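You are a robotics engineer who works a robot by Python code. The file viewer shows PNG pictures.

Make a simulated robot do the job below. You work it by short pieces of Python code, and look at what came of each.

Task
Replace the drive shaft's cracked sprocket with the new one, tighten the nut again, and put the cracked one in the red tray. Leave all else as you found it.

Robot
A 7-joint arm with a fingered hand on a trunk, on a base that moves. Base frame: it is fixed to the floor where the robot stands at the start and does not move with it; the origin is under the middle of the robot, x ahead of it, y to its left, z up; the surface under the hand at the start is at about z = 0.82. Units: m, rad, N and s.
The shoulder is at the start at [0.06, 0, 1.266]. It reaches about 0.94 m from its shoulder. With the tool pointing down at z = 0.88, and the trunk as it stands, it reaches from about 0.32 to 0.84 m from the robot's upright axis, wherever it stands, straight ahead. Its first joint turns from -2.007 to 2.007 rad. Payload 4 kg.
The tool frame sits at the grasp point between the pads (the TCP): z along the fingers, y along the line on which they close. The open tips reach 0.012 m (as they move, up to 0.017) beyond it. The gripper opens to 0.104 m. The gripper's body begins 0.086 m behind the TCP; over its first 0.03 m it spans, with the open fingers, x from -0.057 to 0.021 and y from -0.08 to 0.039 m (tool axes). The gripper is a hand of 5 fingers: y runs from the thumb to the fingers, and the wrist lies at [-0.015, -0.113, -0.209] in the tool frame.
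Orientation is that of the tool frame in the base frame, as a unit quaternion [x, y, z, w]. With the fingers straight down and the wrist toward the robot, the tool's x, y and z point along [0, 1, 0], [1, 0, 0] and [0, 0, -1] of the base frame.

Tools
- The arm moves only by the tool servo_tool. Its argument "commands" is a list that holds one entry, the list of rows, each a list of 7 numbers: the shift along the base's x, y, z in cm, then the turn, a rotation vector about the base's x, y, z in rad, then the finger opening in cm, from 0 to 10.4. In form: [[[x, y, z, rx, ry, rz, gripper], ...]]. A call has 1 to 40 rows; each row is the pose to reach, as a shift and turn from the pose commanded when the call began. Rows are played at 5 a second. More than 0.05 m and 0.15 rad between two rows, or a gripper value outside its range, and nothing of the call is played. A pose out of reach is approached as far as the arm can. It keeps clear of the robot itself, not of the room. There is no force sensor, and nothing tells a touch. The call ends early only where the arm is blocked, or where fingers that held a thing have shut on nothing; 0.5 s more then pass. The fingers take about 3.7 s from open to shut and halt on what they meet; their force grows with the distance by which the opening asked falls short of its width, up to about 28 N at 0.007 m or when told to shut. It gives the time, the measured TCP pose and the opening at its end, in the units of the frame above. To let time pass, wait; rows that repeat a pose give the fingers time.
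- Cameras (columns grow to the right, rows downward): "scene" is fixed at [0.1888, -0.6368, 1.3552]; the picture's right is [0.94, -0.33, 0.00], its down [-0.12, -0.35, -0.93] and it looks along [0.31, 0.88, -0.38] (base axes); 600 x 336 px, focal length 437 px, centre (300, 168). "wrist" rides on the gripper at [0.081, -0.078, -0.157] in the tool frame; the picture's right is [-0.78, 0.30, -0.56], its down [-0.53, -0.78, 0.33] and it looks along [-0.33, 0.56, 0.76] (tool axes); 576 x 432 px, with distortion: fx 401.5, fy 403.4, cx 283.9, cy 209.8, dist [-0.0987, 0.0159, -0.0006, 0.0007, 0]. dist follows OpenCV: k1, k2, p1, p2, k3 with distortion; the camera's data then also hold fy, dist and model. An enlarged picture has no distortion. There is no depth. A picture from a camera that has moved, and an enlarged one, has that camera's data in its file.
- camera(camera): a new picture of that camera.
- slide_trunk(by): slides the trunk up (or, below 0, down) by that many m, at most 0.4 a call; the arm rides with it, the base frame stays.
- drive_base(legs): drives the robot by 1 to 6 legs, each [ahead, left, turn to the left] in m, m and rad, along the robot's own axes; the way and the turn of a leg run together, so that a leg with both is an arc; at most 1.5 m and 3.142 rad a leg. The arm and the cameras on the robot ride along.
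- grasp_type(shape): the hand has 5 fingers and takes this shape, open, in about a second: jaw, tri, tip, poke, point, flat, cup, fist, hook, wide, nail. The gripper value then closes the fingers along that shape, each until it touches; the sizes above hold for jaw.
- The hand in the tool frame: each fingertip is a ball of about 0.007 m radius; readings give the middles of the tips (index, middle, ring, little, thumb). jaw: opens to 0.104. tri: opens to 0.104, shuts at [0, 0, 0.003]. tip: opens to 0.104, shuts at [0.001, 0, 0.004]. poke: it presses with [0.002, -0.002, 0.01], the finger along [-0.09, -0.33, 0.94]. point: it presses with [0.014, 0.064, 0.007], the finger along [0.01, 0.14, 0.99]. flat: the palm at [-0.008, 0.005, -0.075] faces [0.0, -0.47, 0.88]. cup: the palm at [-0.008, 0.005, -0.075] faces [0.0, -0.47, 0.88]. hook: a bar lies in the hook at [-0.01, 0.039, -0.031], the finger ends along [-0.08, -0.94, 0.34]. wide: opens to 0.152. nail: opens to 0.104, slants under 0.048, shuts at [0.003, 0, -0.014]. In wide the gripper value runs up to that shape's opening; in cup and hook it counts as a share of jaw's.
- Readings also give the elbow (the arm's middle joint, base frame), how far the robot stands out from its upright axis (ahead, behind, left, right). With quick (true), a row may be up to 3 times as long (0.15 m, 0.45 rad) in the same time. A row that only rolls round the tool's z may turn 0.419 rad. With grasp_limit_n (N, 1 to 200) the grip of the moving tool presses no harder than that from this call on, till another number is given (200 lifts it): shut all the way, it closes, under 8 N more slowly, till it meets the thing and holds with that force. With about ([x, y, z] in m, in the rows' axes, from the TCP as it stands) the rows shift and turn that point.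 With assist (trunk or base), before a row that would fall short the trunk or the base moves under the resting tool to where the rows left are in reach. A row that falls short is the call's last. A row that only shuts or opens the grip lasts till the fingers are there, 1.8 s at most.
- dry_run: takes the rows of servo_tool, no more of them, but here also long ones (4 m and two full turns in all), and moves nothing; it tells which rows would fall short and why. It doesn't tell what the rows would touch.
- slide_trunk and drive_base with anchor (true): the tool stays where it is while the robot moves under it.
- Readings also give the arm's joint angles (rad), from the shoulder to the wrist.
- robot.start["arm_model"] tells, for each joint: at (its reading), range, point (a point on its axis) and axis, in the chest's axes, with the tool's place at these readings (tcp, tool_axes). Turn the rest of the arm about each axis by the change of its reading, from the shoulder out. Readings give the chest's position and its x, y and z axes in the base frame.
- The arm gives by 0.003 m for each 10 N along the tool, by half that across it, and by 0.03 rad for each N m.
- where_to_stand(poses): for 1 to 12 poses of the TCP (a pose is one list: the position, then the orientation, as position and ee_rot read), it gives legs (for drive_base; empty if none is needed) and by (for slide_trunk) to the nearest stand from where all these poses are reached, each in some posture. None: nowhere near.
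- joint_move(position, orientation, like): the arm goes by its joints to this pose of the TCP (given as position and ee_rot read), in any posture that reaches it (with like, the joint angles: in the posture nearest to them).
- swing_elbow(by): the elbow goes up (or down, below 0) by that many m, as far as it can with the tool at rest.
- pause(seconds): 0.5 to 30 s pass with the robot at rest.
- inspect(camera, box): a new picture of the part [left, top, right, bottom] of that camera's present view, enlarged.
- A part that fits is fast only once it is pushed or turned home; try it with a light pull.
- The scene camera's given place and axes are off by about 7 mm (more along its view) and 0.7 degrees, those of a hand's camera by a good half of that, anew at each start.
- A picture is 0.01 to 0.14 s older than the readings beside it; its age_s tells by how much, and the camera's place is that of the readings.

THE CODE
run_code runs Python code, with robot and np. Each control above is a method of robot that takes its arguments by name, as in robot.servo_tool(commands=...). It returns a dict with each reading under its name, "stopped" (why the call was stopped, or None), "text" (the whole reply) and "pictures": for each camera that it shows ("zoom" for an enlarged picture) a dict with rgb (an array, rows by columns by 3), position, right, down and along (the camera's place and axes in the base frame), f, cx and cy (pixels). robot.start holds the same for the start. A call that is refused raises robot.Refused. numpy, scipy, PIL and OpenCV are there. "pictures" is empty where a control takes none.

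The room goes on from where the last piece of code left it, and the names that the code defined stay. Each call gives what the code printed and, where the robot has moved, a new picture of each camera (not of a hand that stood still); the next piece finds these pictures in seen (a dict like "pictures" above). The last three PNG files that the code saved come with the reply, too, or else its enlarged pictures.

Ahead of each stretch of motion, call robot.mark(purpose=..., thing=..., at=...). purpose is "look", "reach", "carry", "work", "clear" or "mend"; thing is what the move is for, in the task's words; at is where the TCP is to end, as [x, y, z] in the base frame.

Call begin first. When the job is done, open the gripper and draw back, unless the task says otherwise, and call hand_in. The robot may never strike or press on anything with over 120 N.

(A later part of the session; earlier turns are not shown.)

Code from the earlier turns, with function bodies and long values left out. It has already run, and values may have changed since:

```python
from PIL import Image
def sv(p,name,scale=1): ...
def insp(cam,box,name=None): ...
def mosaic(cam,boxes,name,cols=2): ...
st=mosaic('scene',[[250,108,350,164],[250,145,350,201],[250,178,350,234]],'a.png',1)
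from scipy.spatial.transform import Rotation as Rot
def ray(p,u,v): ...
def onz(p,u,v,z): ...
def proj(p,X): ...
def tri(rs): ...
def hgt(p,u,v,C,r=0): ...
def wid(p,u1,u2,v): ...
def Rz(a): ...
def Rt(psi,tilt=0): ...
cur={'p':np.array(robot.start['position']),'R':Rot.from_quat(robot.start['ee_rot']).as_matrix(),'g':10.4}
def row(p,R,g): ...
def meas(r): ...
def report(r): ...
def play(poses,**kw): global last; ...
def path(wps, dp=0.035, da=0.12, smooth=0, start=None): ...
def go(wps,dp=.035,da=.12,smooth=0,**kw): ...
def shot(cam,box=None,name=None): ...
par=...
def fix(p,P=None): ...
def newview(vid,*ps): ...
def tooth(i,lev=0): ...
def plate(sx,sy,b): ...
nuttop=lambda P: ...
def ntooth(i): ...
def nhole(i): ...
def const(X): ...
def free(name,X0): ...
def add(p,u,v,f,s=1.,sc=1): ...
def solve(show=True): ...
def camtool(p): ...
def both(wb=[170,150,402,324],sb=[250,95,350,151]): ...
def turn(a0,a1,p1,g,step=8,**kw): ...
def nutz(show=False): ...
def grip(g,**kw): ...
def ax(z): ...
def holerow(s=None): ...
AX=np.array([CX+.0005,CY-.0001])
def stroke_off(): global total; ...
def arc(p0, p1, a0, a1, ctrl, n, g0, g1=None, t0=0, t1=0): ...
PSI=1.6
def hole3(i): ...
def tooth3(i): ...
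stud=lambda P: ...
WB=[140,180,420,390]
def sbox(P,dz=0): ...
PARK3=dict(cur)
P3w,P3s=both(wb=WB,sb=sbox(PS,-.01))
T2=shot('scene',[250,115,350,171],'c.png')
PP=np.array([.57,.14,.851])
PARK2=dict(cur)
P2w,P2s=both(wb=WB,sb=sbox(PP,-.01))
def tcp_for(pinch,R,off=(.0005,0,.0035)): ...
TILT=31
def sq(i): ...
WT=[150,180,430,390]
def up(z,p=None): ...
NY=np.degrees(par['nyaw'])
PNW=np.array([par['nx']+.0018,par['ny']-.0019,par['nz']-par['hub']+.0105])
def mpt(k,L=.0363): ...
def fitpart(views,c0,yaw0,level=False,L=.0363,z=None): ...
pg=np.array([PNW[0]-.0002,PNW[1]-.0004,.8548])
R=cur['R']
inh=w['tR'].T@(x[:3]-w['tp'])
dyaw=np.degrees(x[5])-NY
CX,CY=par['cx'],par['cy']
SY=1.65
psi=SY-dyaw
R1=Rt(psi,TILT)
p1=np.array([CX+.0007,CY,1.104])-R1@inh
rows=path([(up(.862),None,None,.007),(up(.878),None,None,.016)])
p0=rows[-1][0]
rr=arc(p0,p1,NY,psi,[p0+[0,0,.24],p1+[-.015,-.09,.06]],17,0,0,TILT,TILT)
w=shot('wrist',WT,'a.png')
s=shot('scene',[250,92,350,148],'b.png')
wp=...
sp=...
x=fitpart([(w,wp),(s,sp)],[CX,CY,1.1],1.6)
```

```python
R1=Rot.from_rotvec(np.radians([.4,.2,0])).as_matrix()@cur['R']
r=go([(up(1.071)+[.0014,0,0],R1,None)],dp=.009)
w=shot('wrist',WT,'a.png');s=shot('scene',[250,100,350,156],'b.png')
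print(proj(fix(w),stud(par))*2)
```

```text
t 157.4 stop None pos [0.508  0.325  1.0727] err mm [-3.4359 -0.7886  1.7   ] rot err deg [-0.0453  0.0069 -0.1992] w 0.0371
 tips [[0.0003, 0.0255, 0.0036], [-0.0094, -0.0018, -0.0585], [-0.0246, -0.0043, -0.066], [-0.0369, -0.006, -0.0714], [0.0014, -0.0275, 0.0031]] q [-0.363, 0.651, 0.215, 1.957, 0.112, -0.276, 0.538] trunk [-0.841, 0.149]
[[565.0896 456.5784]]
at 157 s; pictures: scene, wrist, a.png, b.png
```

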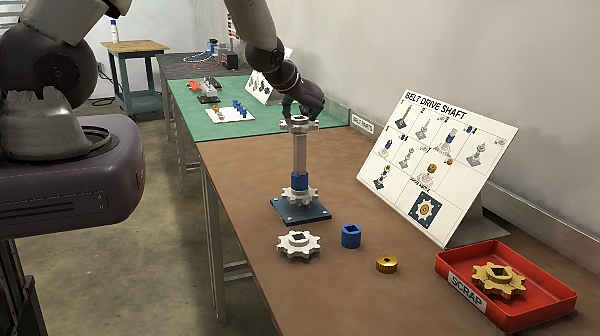

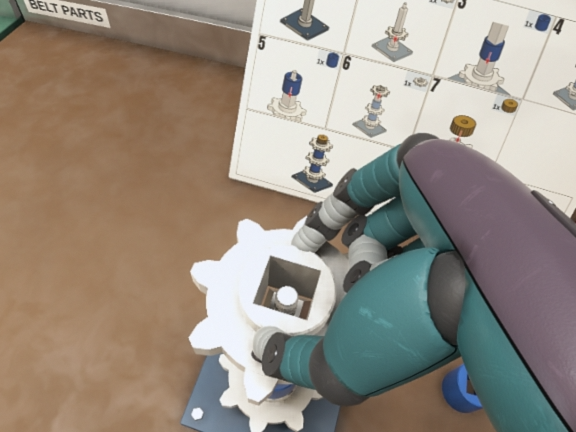

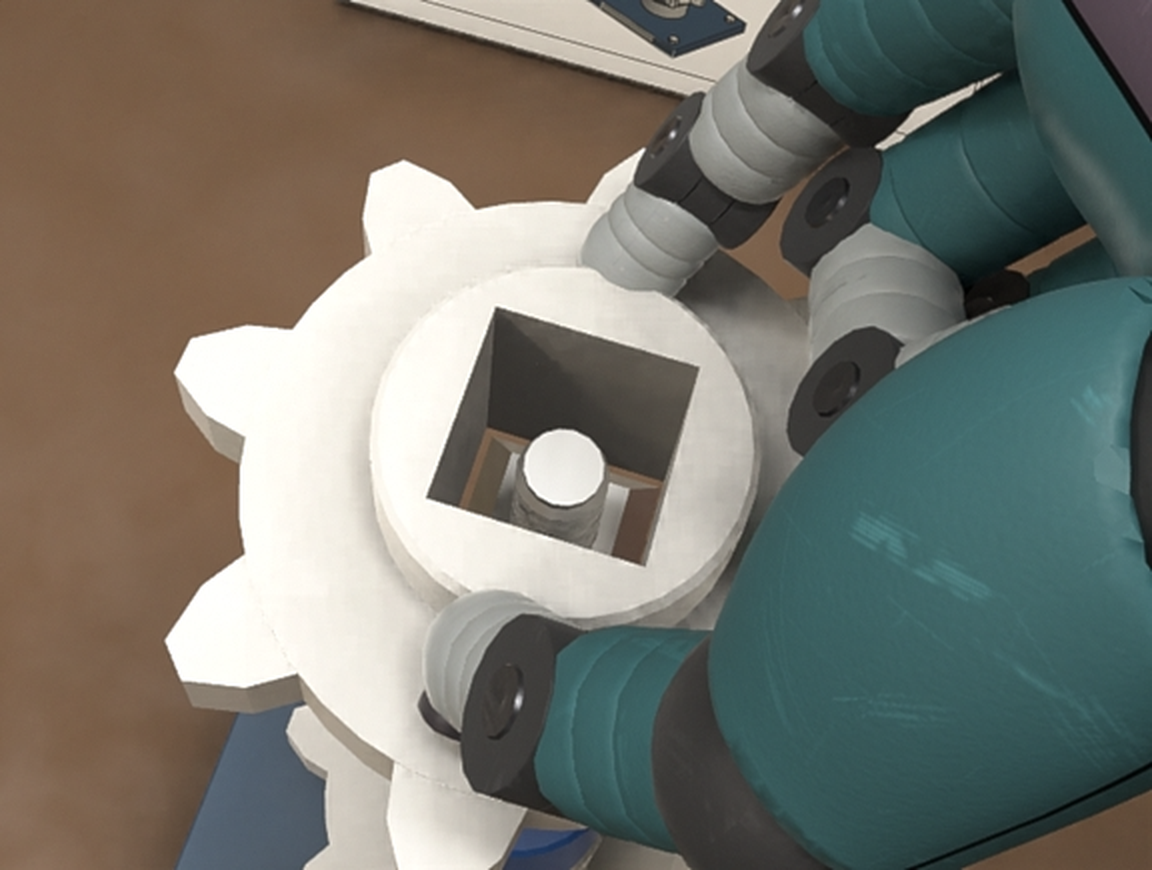

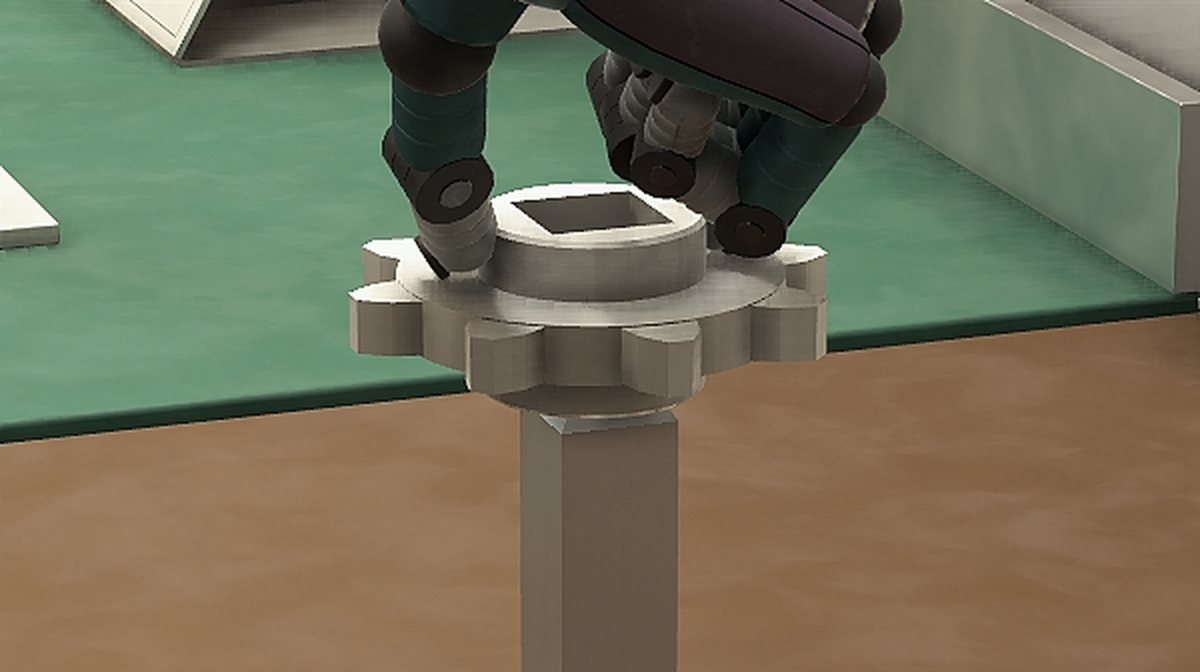

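```python
sp={('h',1):(628,191),('h',3):(511,202),('h',5):(553,234),('h',7):(672,222),('t',5):(481,337),('t',6):(683,339),('t',4):(353,296)}
x=fitpart([(w,wp)],[CX,CY,1.07],1.6)
sx=onz(fix(w),564/2-.25,467/2-.25,par['zstud']);print('stud',sx,'need',(sx-x[:3])[:2]*1000)
xs=fitpart([(s,sp)],[CX,CY,1.07],1.6,True,z=x[2])
d=(sx-x[:3]);d[2]=0
if abs(d[0]-.002)<.001 and abs(d[1])<.0015:
    p=cur['p']+d
    r=go([(up(1.068,p),None,None,.002),(up(1.046,p),None,None,.004)])
    w=shot('wrist',WT,'a.png');s=shot('scene',[250,110,350,166],'b.png')
```

```text
top [0.5073 0.3295 1.0703] bottom [0.5073 0.3294 1.034 ] tilt,yaw deg [-0.0595 -0.1251  1.6278] rms 0.38 in tool mm [ 2.5633 -0.6916  4.4055]
stud [0.5086 0.3292 1.0564] need [ 1.3449 -0.2325]
top [0.5094 0.3327 1.0703] bottom [0.5094 0.3327 1.034 ] tilt,yaw deg [-0.0001  0.0001  1.6887] rms 0.6 in tool mm [5.2827 1.4896 6.0537]
t 159.6 stop None pos [0.5108 0.3269 1.0463] err mm [-1.9808  1.3439  0.3   ] rot err deg [-0.0453  0.0069 -0.1992] w 0.0371
 tips [[0.0003, 0.0255, 0.0036], [-0.0094, -0.0018, -0.0585], [-0.0246, -0.0043, -0.066], [-0.0369, -0.006, -0.0714], [0.0014, -0.0275, 0.0031]] q [-0.358, 0.723, 0.22, 1.943, 0.098, -0.33, 0.532] trunk [-0.841, 0.149]
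at 160 s; pictures: scene, wrist, a.png, b.png
```

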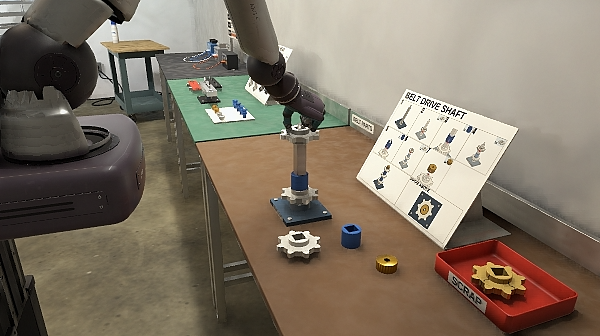

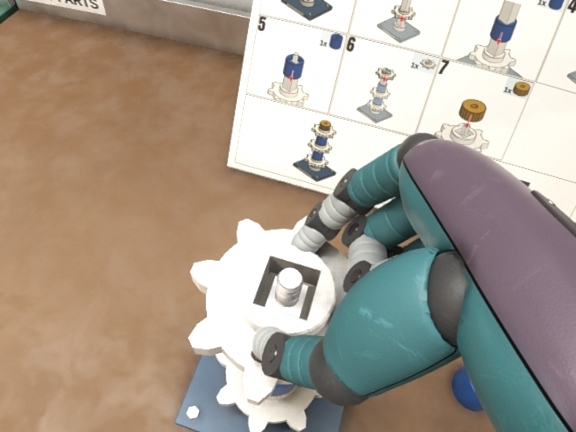

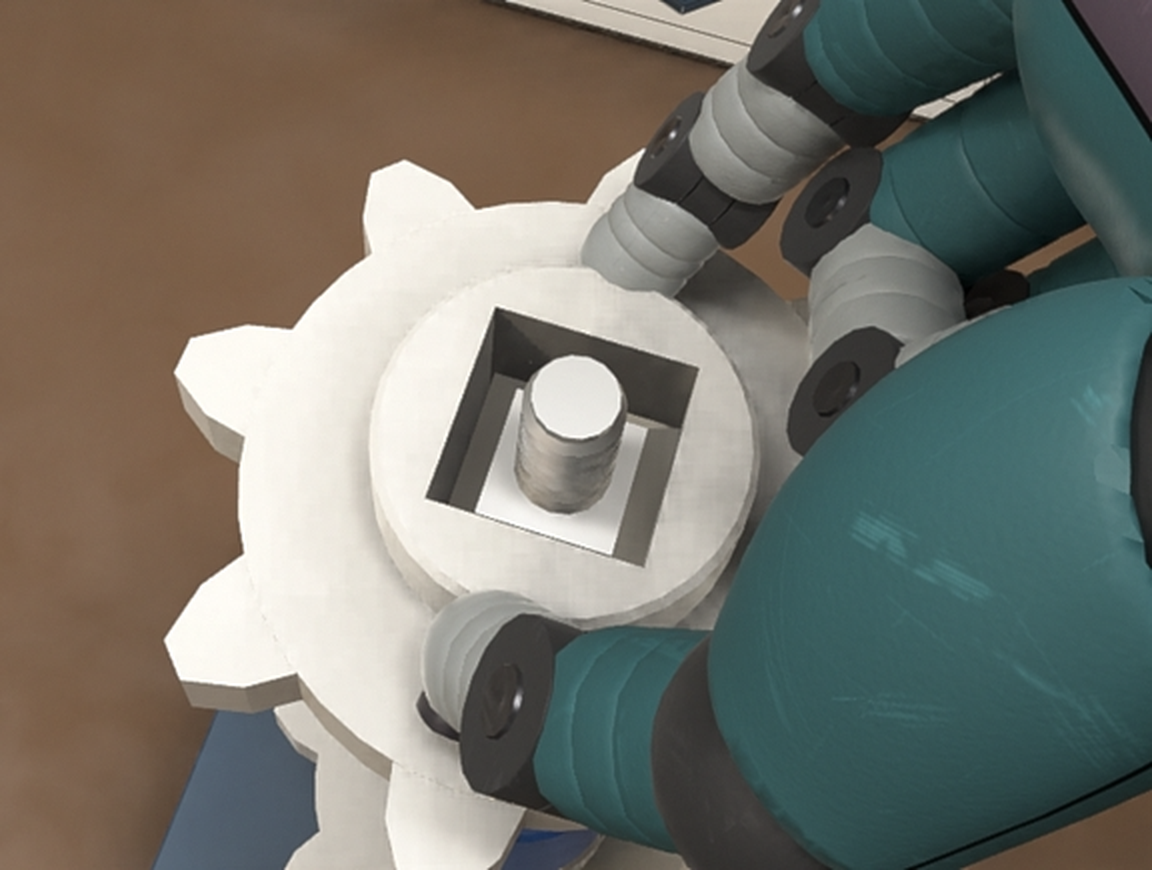

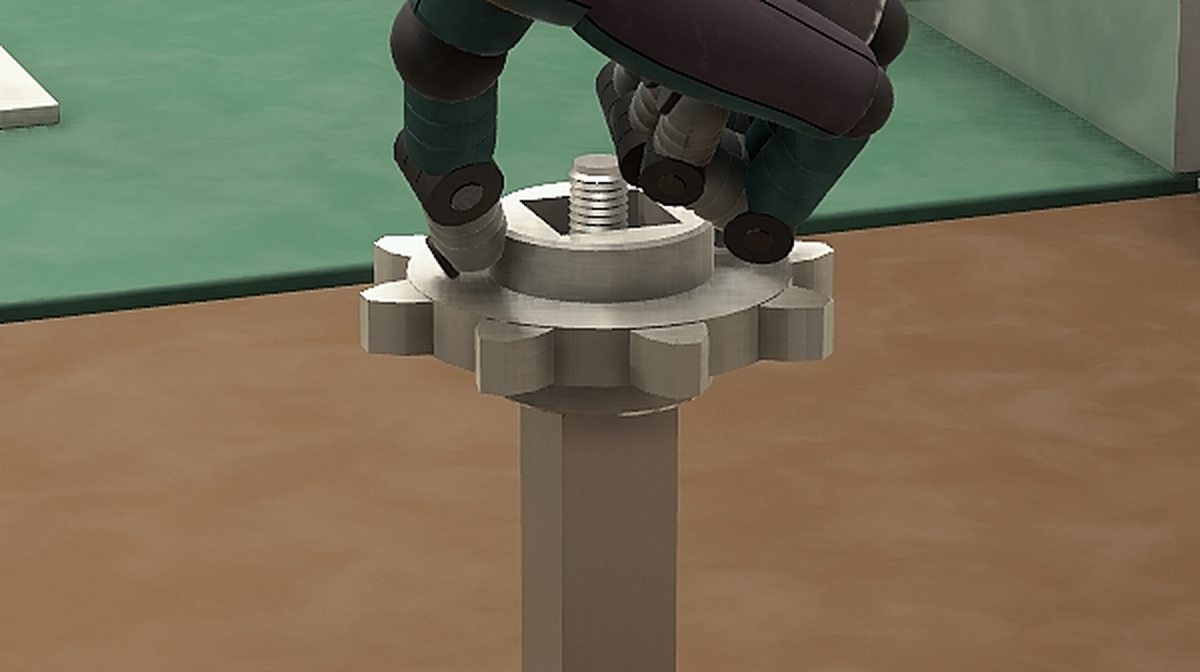

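```python
p=cur['p']-[.0003,0,0]
r=go([(up(.972,p),None,None,.008),(up(.9595,p),None,None,.004)])
w=shot('wrist',WT,'a.png');s=shot('scene',[250,145,350,201])
Image.fromarray(np.hstack([st[1]['rgb'][:,150:450],s['rgb'][:,150:450]])).resize((1200,672),Image.LANCZOS).save('b.png')
```

```text
t 162.4 stop None pos [0.5106 0.3246 0.9619] err mm [-1.8808 -0.9561  2.4   ] rot err deg [ 0.113  -0.3481 -0.1314] w 0.0371
 tips [[0.0003, 0.0255, 0.0036], [-0.0094, -0.0018, -0.0585], [-0.0246, -0.0043, -0.066], [-0.0369, -0.006, -0.0714], [0.0014, -0.0275, 0.0031]] q [-0.349, 0.962, 0.223, 1.881, 0.051, -0.504, 0.524] trunk [-0.841, 0.149]
at 162 s; pictures: scene, wrist, a.png, b.png
```

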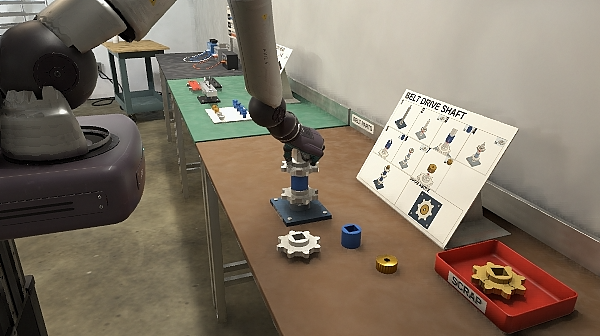

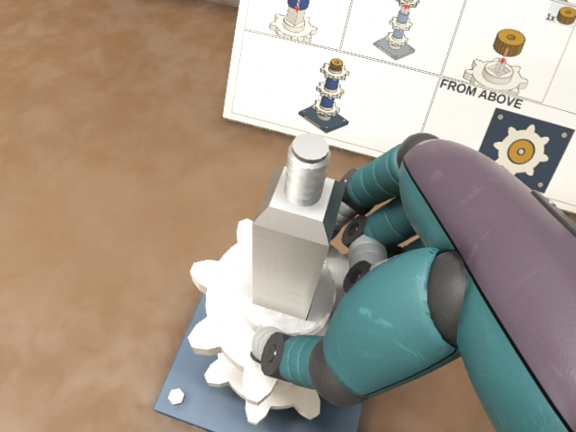

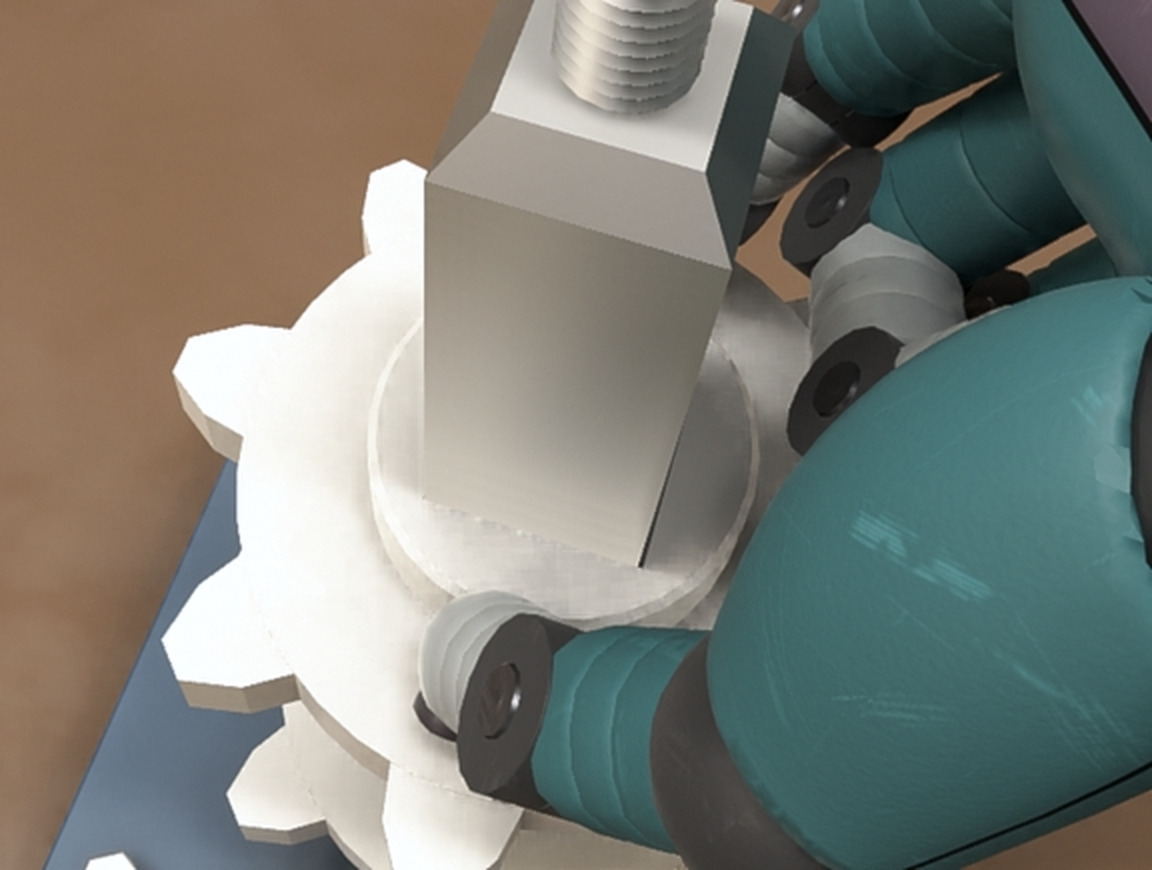

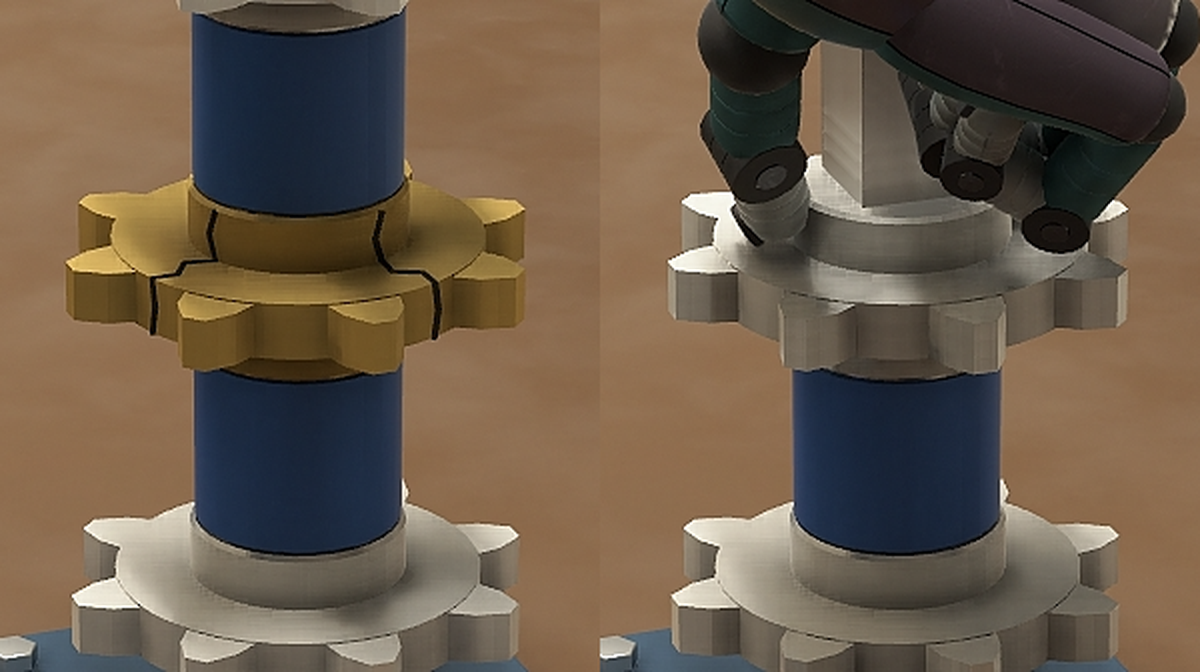

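```python
x2=fitpart([(P2w,{('h',1):(630,277),('h',3):(560,481),('h',5):(746,586),('h',7):(798,383),('b',7):(611,443)})],[.57,.14,.86],1.6,True,L=.04)
robot.mark(purpose='clear',thing='new sprocket',at=[.513,.27,.99])
grip(5.6,grasp_limit_n=200)
robot.mark(purpose='reach',thing='upper spacer',at=list(PARK2['p']))
p0=cur['p'].copy()
rows=[(p0+[0,-.002,.008],cur['R'],6.0),(p0+[0,-.012,.02],cur['R'],6.5),(p0+[0,-.032,.028],cur['R'],7.0)]
p0=rows[-1][0];p1=PARK2['p']+[0,0,.05]
rows+=arc(p0,p1,psi,PSI,[p0+[0,-.09,.015],p1+[0,0,.09]],9,7.0,9.5,TILT,0)
r=play(rows)
last=robot.grasp_type(shape='tri')
r=go([(PARK2['p']+[0,0,.018],None,7.2,.008),(PARK2['p'],None,6.0,.007)])
w,s=both(wb=WB,sb=sbox(PP,-.01))
```

```text
top [0.5677 0.139  0.8614] bottom [0.5677 0.139  0.8214] tilt,yaw deg [-0.     -0.      2.6889] rms 0.26 in tool mm [ -0.8198  -0.0726 -10.9796]
t 163.9 stop None pos [0.5112 0.3262 0.9603] err mm [-1.2808  0.6439  0.8   ] rot err deg [ 0.113  -0.3481 -0.1314] w 0.0592
 tips [[0.0005, 0.0357, 0.0038], [-0.0089, -0.0033, -0.0477], [-0.026, -0.0075, -0.0561], [-0.0356, -0.0085, -0.0628], [0.001, -0.0365, 0.0027]] q [-0.349, 0.963, 0.223, 1.88, 0.051, -0.504, 0.524] trunk [-0.841, 0.149]
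t 166.9 stop None pos [0.5677 0.1392 0.9006] err mm [-2.3 -0.8  1.1] rot err deg [ 0.      0.     -0.1413] w 0.0957
 tips [[0.0002, 0.0538, 0.0043], [-0.0097, -0.0041, -0.0467], [-0.0245, -0.0069, -0.0552], [-0.0351, -0.0089, -0.0623], [0.0002, -0.0549, 0.0028]] q [-0.497, 1.047, -0.241, 1.789, 0.131, -0.286, 0.278] trunk [-0.841, 0.149]
t 170.2 stop None pos [0.5666 0.1396 0.8493] err mm [-3.4 -0.4 -0.2] rot err deg [-0.1621 -0.0023 -0.1413] w 0.0589
 tips [[0.0082, 0.0372, 0.004], [-0.0088, 0.0367, 0.004], [-0.0252, -0.0067, -0.0555], [-0.0351, -0.0089, -0.0623], [-0.0002, -0.0386, 0.0037]] q [-0.489, 1.187, -0.225, 1.716, 0.15, -0.353, 0.286] trunk [-0.841, 0.149]
at 170 s; pictures: scene, wrist, a.png, b.png
```

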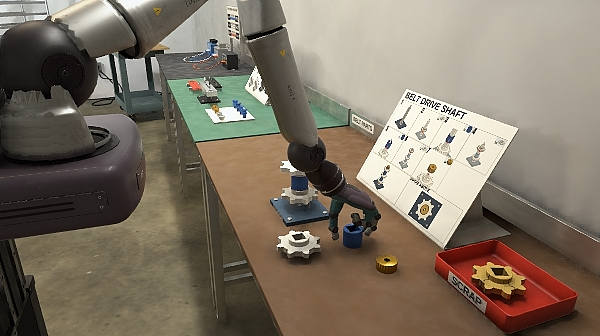

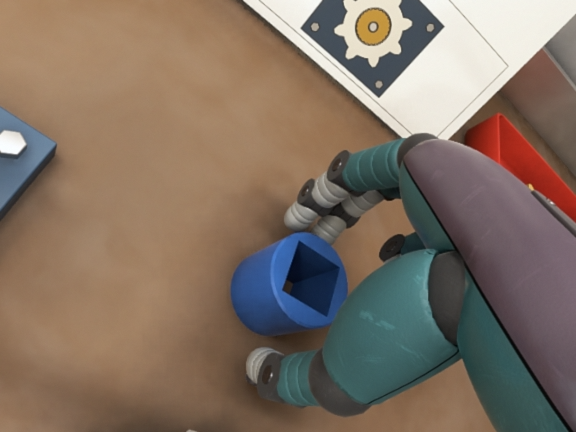

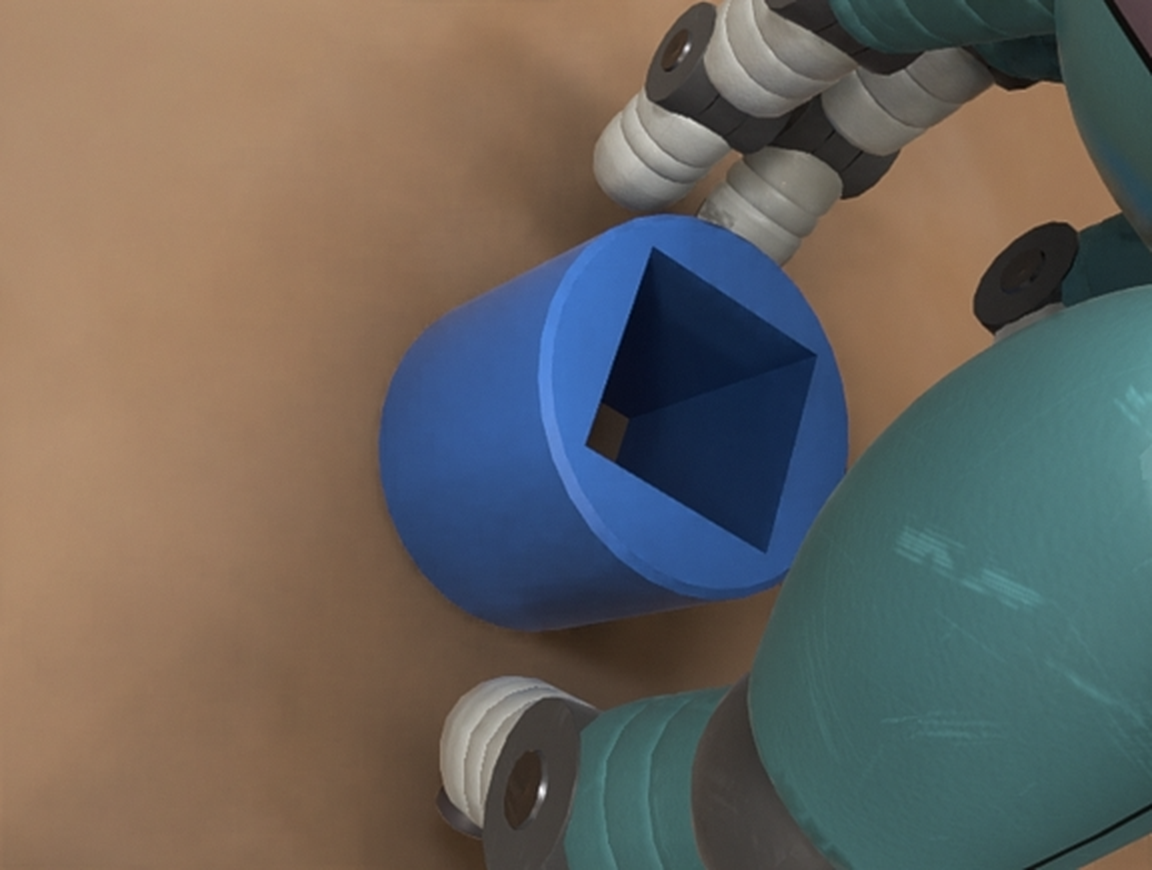

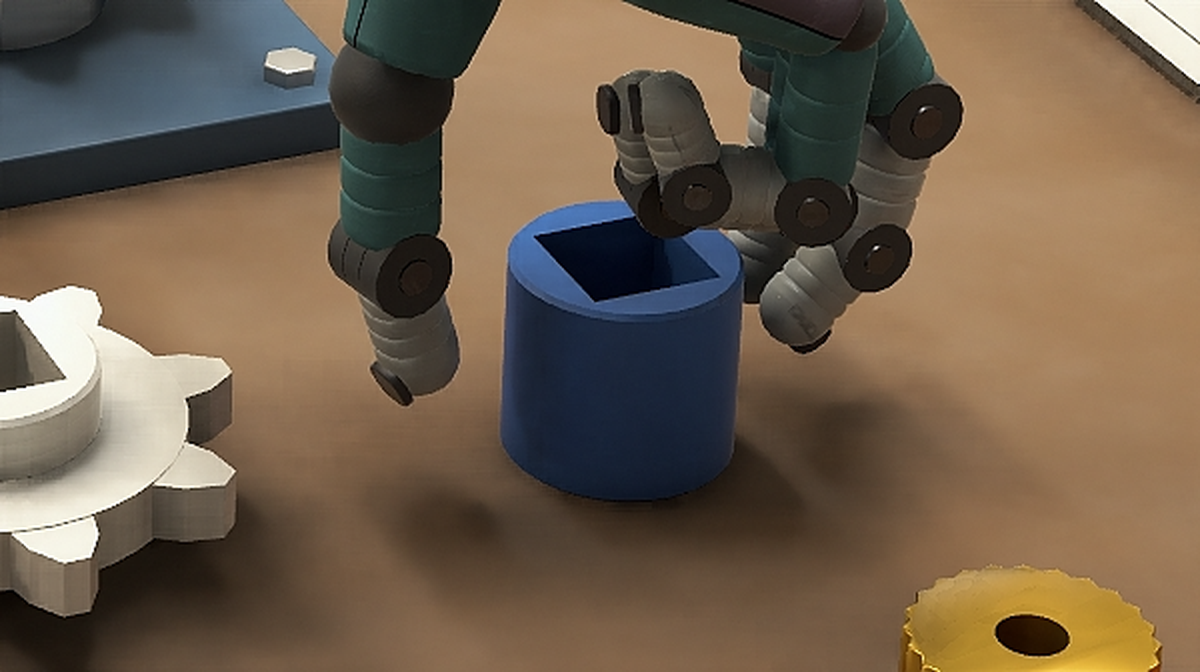

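```python
x2=fitpart([(w,{('h',1):(653,247),('h',3):(584,446),('h',5):(767,552),('h',7):(817,354),('b',7):(630,418)})],[.57,.14,.86],1.6,True,L=.04)
p=cur['p']+[.004,0,.0005]
r=play([(p,cur['R'],5.4),(p,cur['R'],0)])
w,s=both(wb=WB,sb=sbox(PP,-.01))
```

```text
top [0.5712 0.1405 0.8607] bottom [0.5712 0.1405 0.8207] tilt,yaw deg [-0.0001 -0.0001  2.1567] rms 0.42 in tool mm [  0.7135   4.5801 -11.3779]
t 172.2 stop None pos [0.5714 0.1396 0.8498] err mm [-2.6 -0.4 -0.2] rot err deg [-0.1621 -0.0023 -0.1413] w 0.0351
 tips [[0.0092, 0.0247, 0.0044], [-0.0088, 0.0252, 0.0037], [-0.0249, -0.0071, -0.0617], [-0.036, -0.0081, -0.0674], [0.0007, -0.0262, 0.003]] q [-0.483, 1.187, -0.225, 1.703, 0.147, -0.342, 0.284] trunk [-0.841, 0.149]
at 172 s; pictures: scene, wrist, a.png, b.png
```

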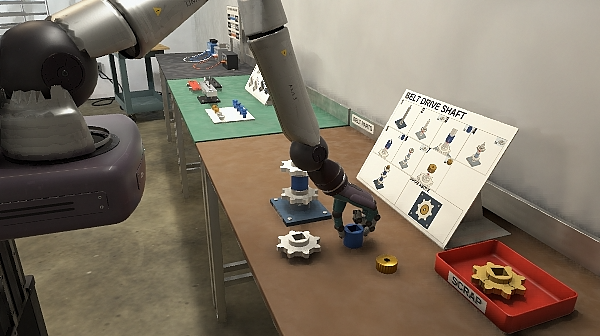

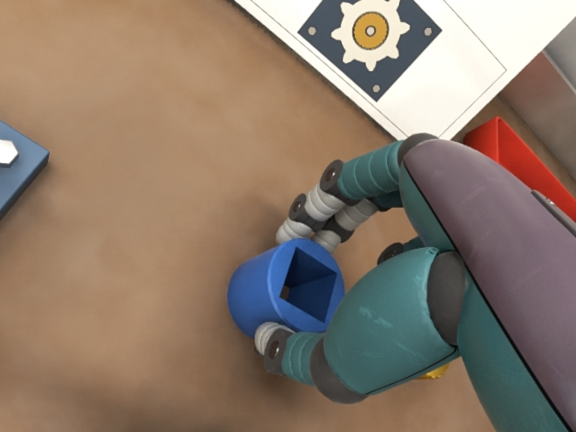

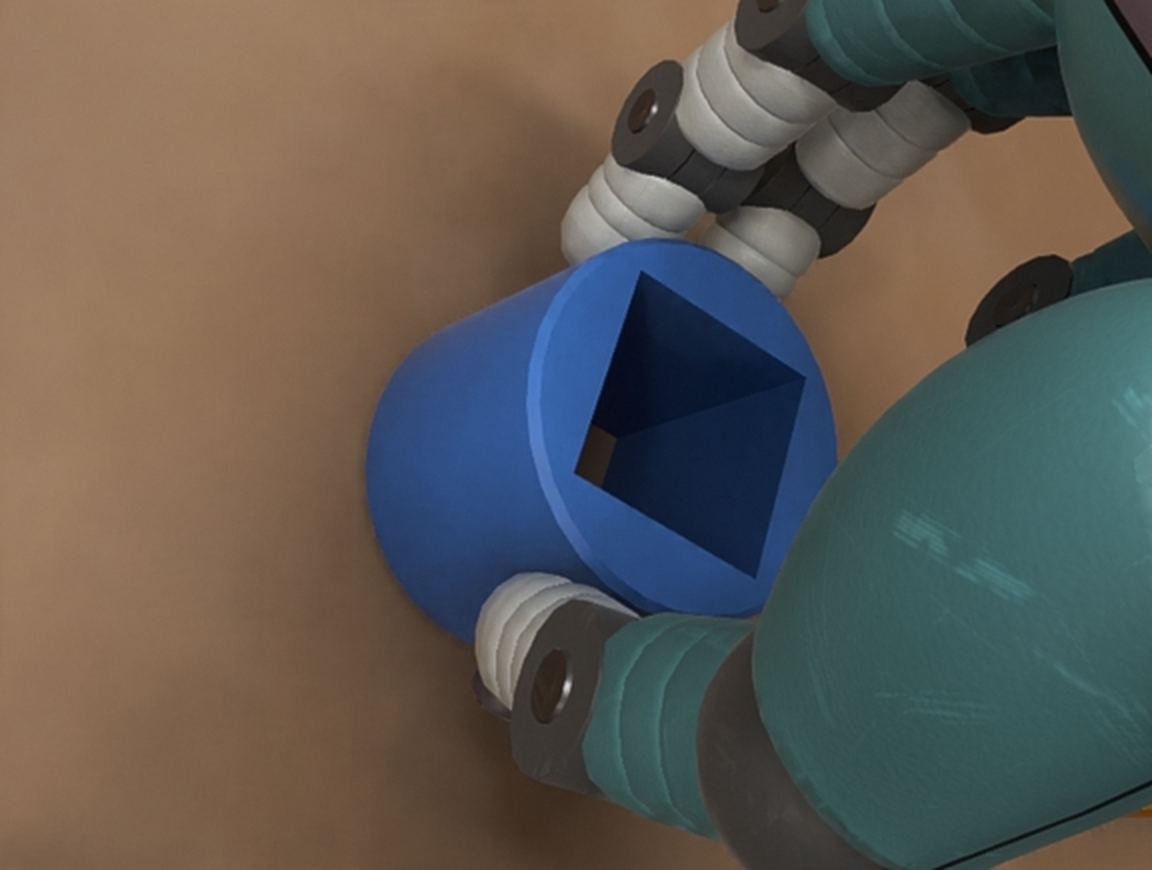

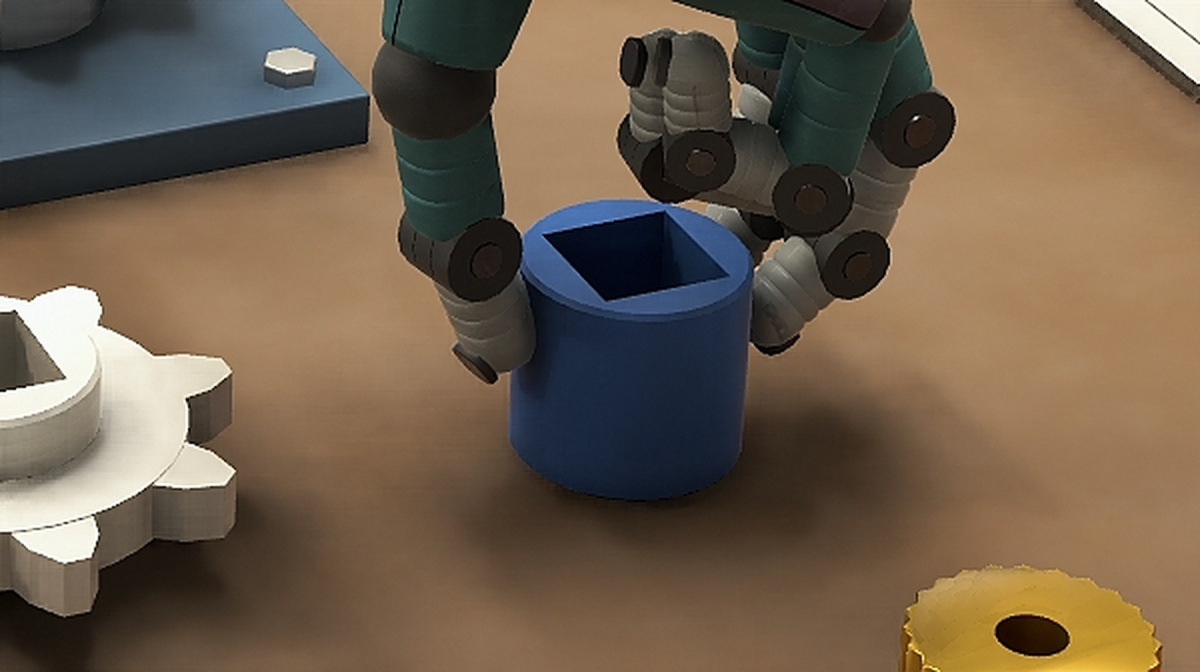

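```python
x=fitpart([(w,{('h',1):(641,270),('h',3):(573,473),('h',5):(756,578),('h',7):(806,377),('b',7):(617,438)})],[.57,.14,.86],1.6,True,L=.04)
psi=SY-(np.degrees(x[5])-PSI);print(psi)
p1=np.array([CX+.0012,CY+.0003,1.098])
robot.mark(purpose='carry',thing='upper spacer',at=[CX,CY,.992])
rows=path([(up(.858),None,None,.008),(up(.875),None,None,.017)])
p0=rows[-1][0]
rr=arc(p0,p1,PSI,psi,[p0+[0,0,.22],p1+[.02,-.06,.06]],13,0)
print([(round(float(np.hypot(*(q[0][:2]-AX))),3),round(float(q[0][2]),3)) for q in rr])
r=play(rows+rr+path([(up(1.092,p1),None,None,.004),(up(1.069,p1),None,None,.008)],start=rr[-1]))
w,s=both(wb=WB,sb=[250,100,350,156])
```

```text
top [0.5732 0.1393 0.8619] bottom [0.5732 0.1393 0.8219] tilt,yaw deg [0.    0.    2.362] rms 0.22 in tool mm [ -0.3753   1.7554 -12.1341]
0.888032352246964
[(0.199, 0.905), (0.195, 0.941), (0.187, 0.98), (0.174, 1.018), (0.157, 1.052), (0.135, 1.08), (0.111, 1.101), (0.086, 1.114), (0.062, 1.119), (0.04, 1.118), (0.023, 1.113), (0.009, 1.106), (0.001, 1.098)]
t 176.7 stop None pos [0.5102 0.3297 1.0692] err mm [-0.942  -0.0743  0.2   ] rot err deg [0.0804 0.0817 0.0844] w 0.0347
 tips [[0.009, 0.0238, 0.0039], [-0.0088, 0.0252, 0.0037], [-0.0248, -0.0044, -0.0646], [-0.0369, -0.0064, -0.0716], [0.0017, -0.0258, 0.0027]] q [-1.297, 0.826, -0.761, 1.716, 0.239, 0.291, 0.625] trunk [-0.841, 0.149]
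at 177 s; pictures: scene, wrist, a.png, b.png
```

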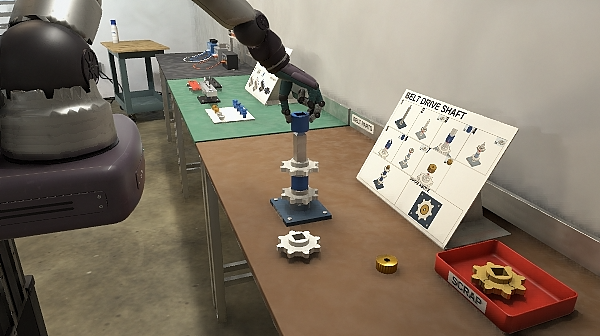

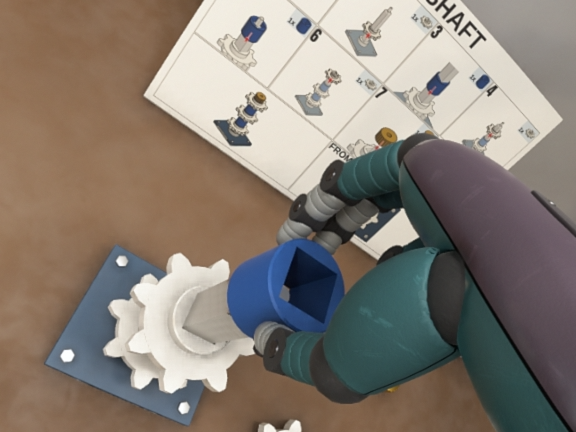

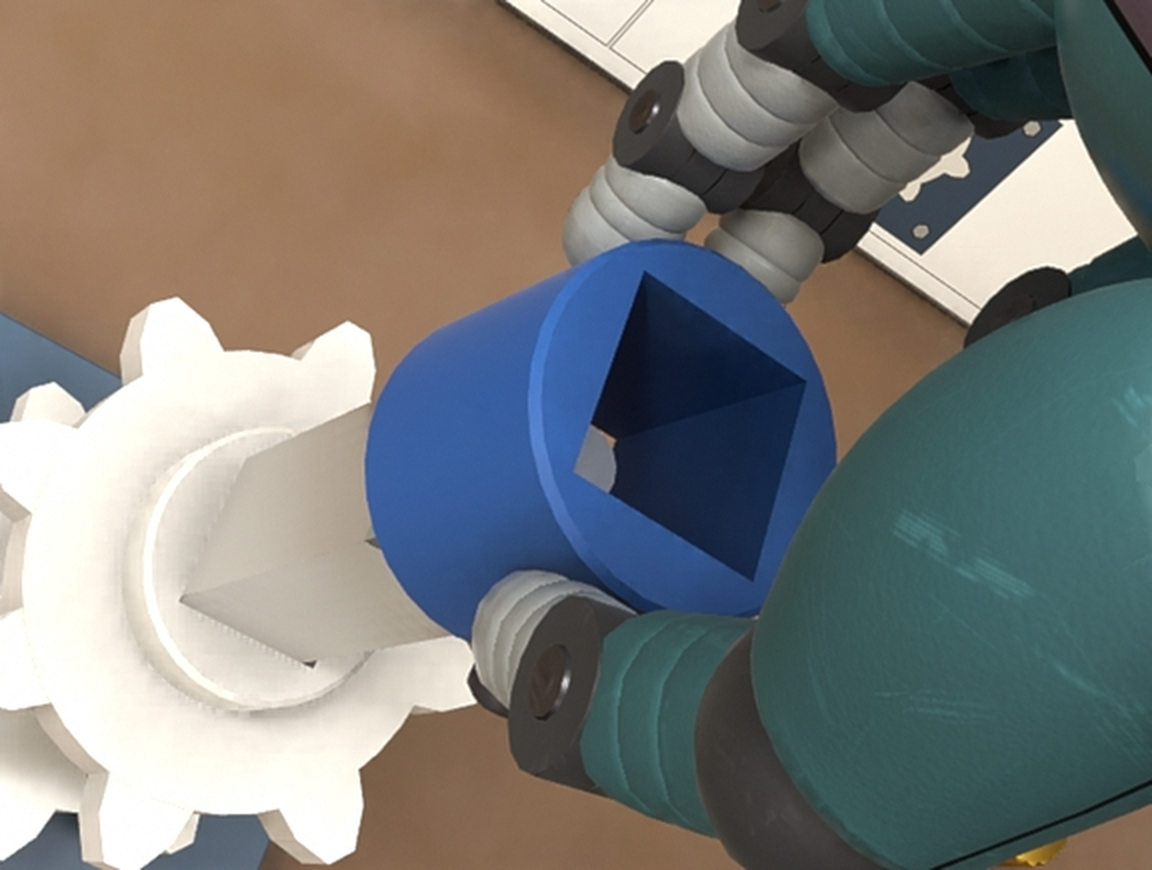

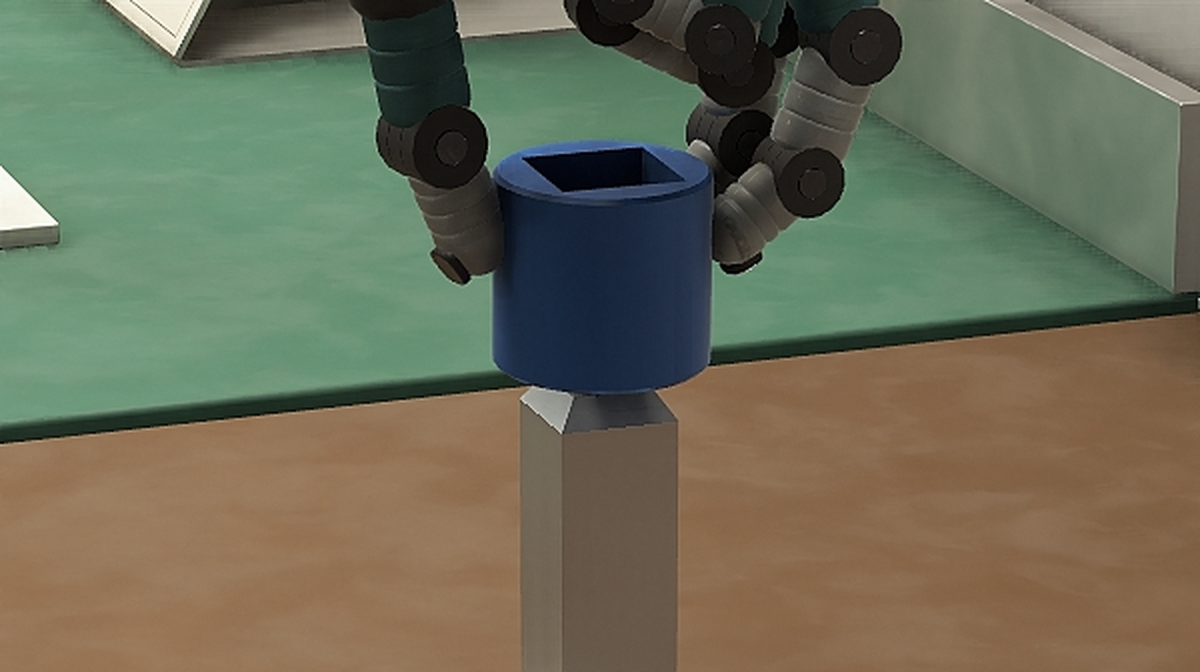

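```python
wp={('h',1):(645,270),('h',3):(572,471),('h',5):(753,580),('h',7):(806,381),('b',7):(616,440)}
sp={('h',1):(643,147),('h',3):(522,157),('h',5):(563,192),('h',7):(686,181)}
x=fitpart([(w,wp)],[CX,CY,1.08],1.6,True,L=.04)
xx=fitpart([(w,wp),(s,sp)],[CX,CY,1.08],1.6,L=.04)
c3=onz(fix(w),365/2,541/2,par['zsh']);e=c3-sq(3)(par);print('view offset',e)
d=np.array([CX,CY,0])+e-x[:3];d[2]=0;dy=SY-np.degrees(x[5]);print('need',d*1000,dy)
if np.abs(d).max()<.002 and abs(dy)<2.5:
    p=cur['p']+.7*d;psi+=dy
    r=go([(up(1.064,p),Rt(psi),None,.003),(up(1.04,p),None,None,.004)])
    w,s=both(wb=WB,sb=[250,105,350,161])
```

```text
top [0.5099 0.3295 1.0803] bottom [0.5099 0.3295 1.0403] tilt,yaw deg [0.0002 0.     0.7531] rms 0.63 in tool mm [ -0.2049  -0.3552 -11.0516]
top [0.5104 0.3289 1.0796] bottom [0.5102 0.3295 1.0396] tilt,yaw deg [0.7618 0.2374 0.6329] rms 0.65 in tool mm [ -0.745    0.1589 -10.3793]
view offset [-0.0006 -0.0003  0.    ]
need [-0.5421 -0.3259  0.    ] 0.8969060583170635
t 178.7 stop None pos [0.5095 0.3297 1.0409] err mm [-1.2625  0.1539  0.9   ] rot err deg [-0.0823  0.0798 -0.0022] w 0.0346
 tips [[0.009, 0.0238, 0.0039], [-0.0088, 0.0252, 0.0037], [-0.0248, -0.0044, -0.0646], [-0.0369, -0.0064, -0.0716], [0.0001, -0.0259, 0.0029]] q [-1.264, 0.874, -0.714, 1.721, 0.251, 0.227, 0.62] trunk [-0.841, 0.149]
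at 179 s; pictures: scene, wrist, a.png, b.png
```

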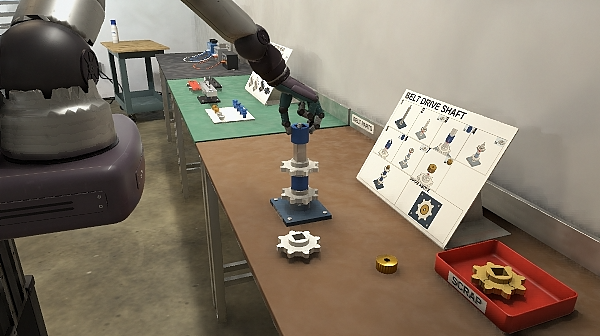

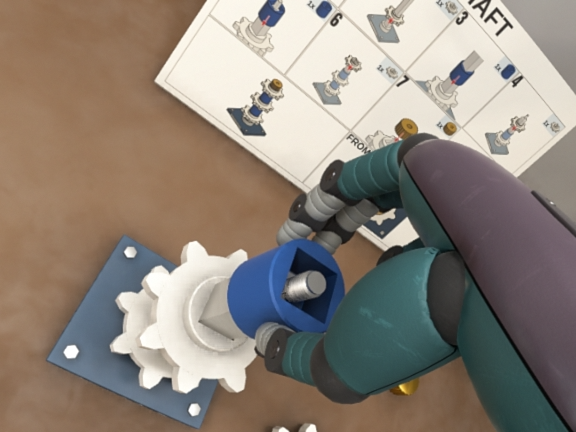

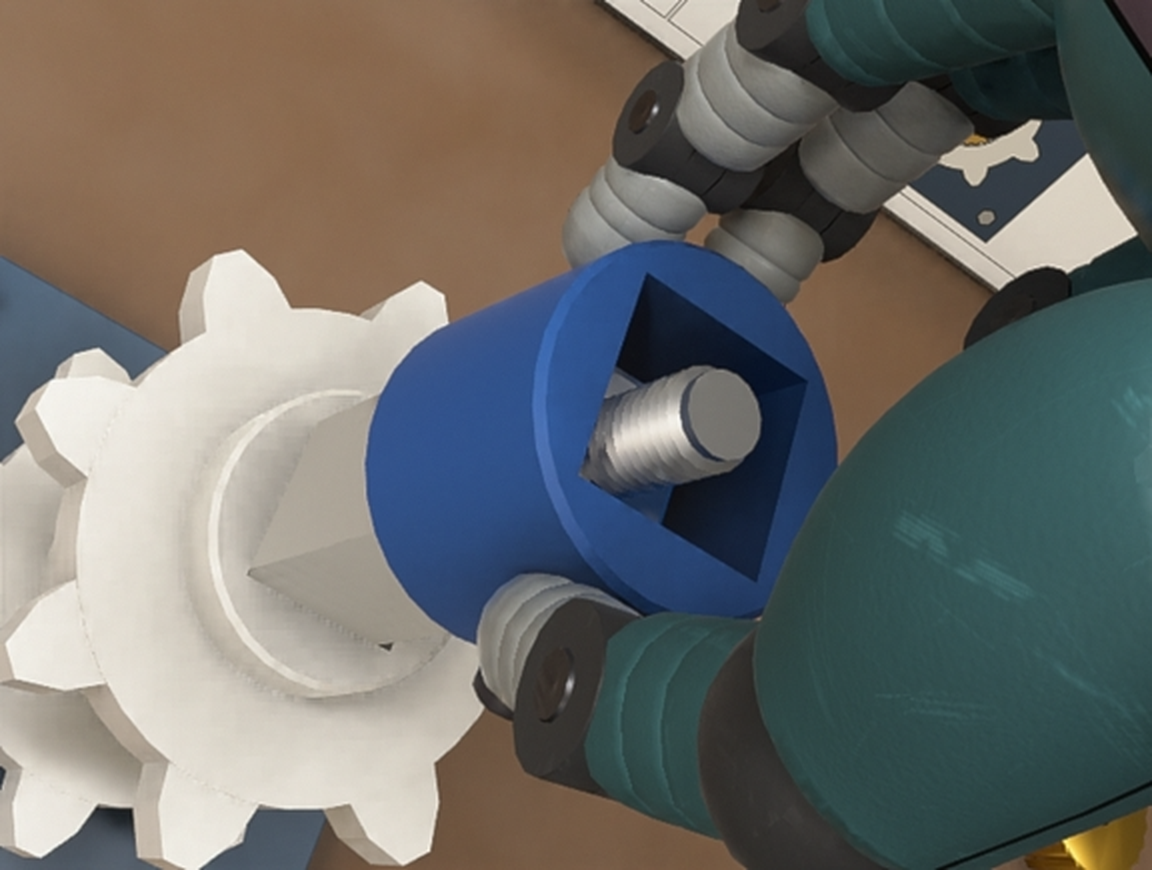

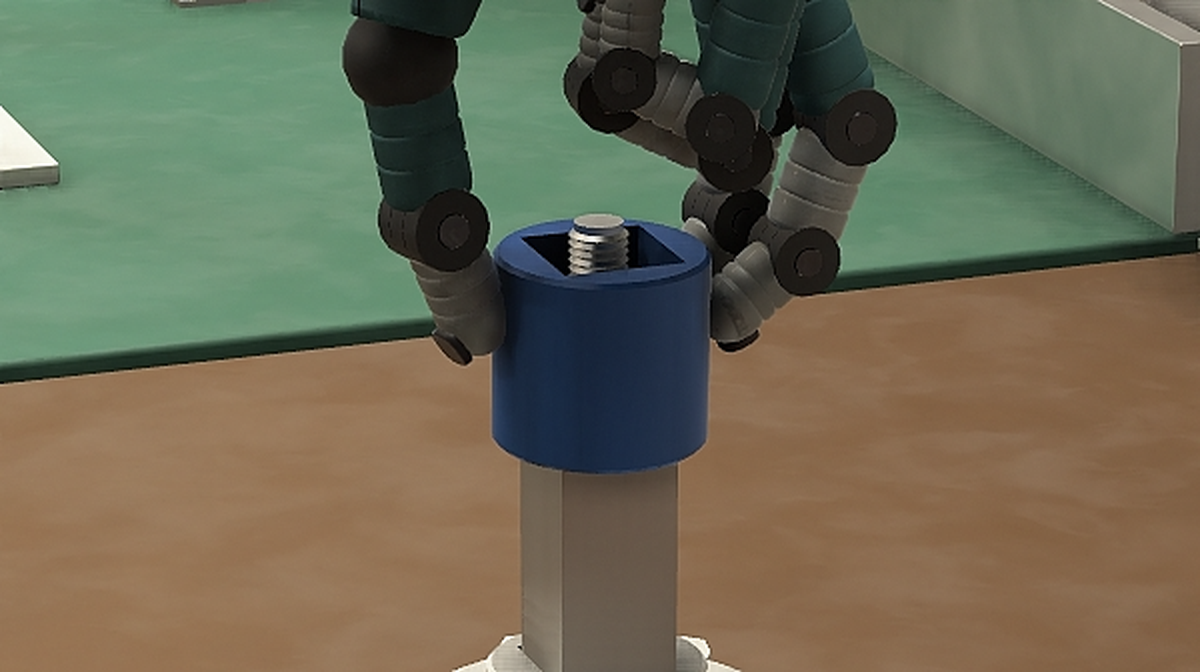

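```python
r=go([(up(1.0),None,None,.008),(up(.9895),None,None,.004)])
s0=shot('scene',[250,115,350,171])
if not r['stopped'] and abs(r['position'][2]-.991)<.003:
    robot.mark(purpose='clear',thing='upper spacer',at=[CX,CY,1.08])
    grip(6.2)
s=shot('scene',[250,115,350,171])
Image.fromarray(np.hstack([T2['rgb'][:,150:450],s['rgb'][:,150:450]])).resize((1200,672),Image.LANCZOS).save('b.png')
x3=fitpart([(P3w,{('h',1):(581,295),('h',3):(515,496),('h',5):(696,591),('h',7):(746,393),('t',1):(436,85),('t',2):(225,266),('t',3):(212,623),('t',7):(845,341),('b',7):(586,445)})],[.45,.15,.856],1.6,True)
print(PARK3)
```

```text
t 180.5 stop None pos [0.5097 0.3291 0.9932] err mm [-1.0625 -0.4461  3.7   ] rot err deg [-0.0823  0.0798 -0.0022] w 0.0331
 tips [[0.0083, 0.0236, 0.0042], [-0.0087, 0.0259, 0.0027], [-0.0248, -0.0044, -0.0646], [-0.0369, -0.0064, -0.0716], [0.0007, -0.024, 0.0033]] q [-1.227, 0.977, -0.658, 1.709, 0.279, 0.134, 0.639] trunk [-0.841, 0.149]
t 181.9 stop None pos [0.5095 0.3291 0.9902] err mm [-1.2625 -0.4461  0.7   ] rot err deg [-0.0823  0.0798 -0.0022] w 0.0627
 tips [[0.0096, 0.0382, 0.0039], [-0.0089, 0.0381, 0.0042], [-0.0243, -0.0074, -0.0559], [-0.0376, -0.0068, -0.0626], [0.0001, -0.0401, 0.0027]] q [-1.225, 0.981, -0.656, 1.709, 0.281, 0.131, 0.641] trunk [-0.841, 0.149]
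top [0.4475 0.15   0.8558] bottom [0.4475 0.15   0.8195] tilt,yaw deg [-0.      0.      2.3035] rms 0.33 in tool mm [-1.271  -0.4046 -0.2242]
{'p': array([0.45  , 0.15  , 0.8545]), 'R': array([[ 0.007,  1.   ,  0.   ],
       [ 1.   , -0.007,  0.   ],
       [ 0.   ,  0.   , -1.   ]]), 'g': 0.0}
at 182 s; pictures: scene, wrist, b.png
```

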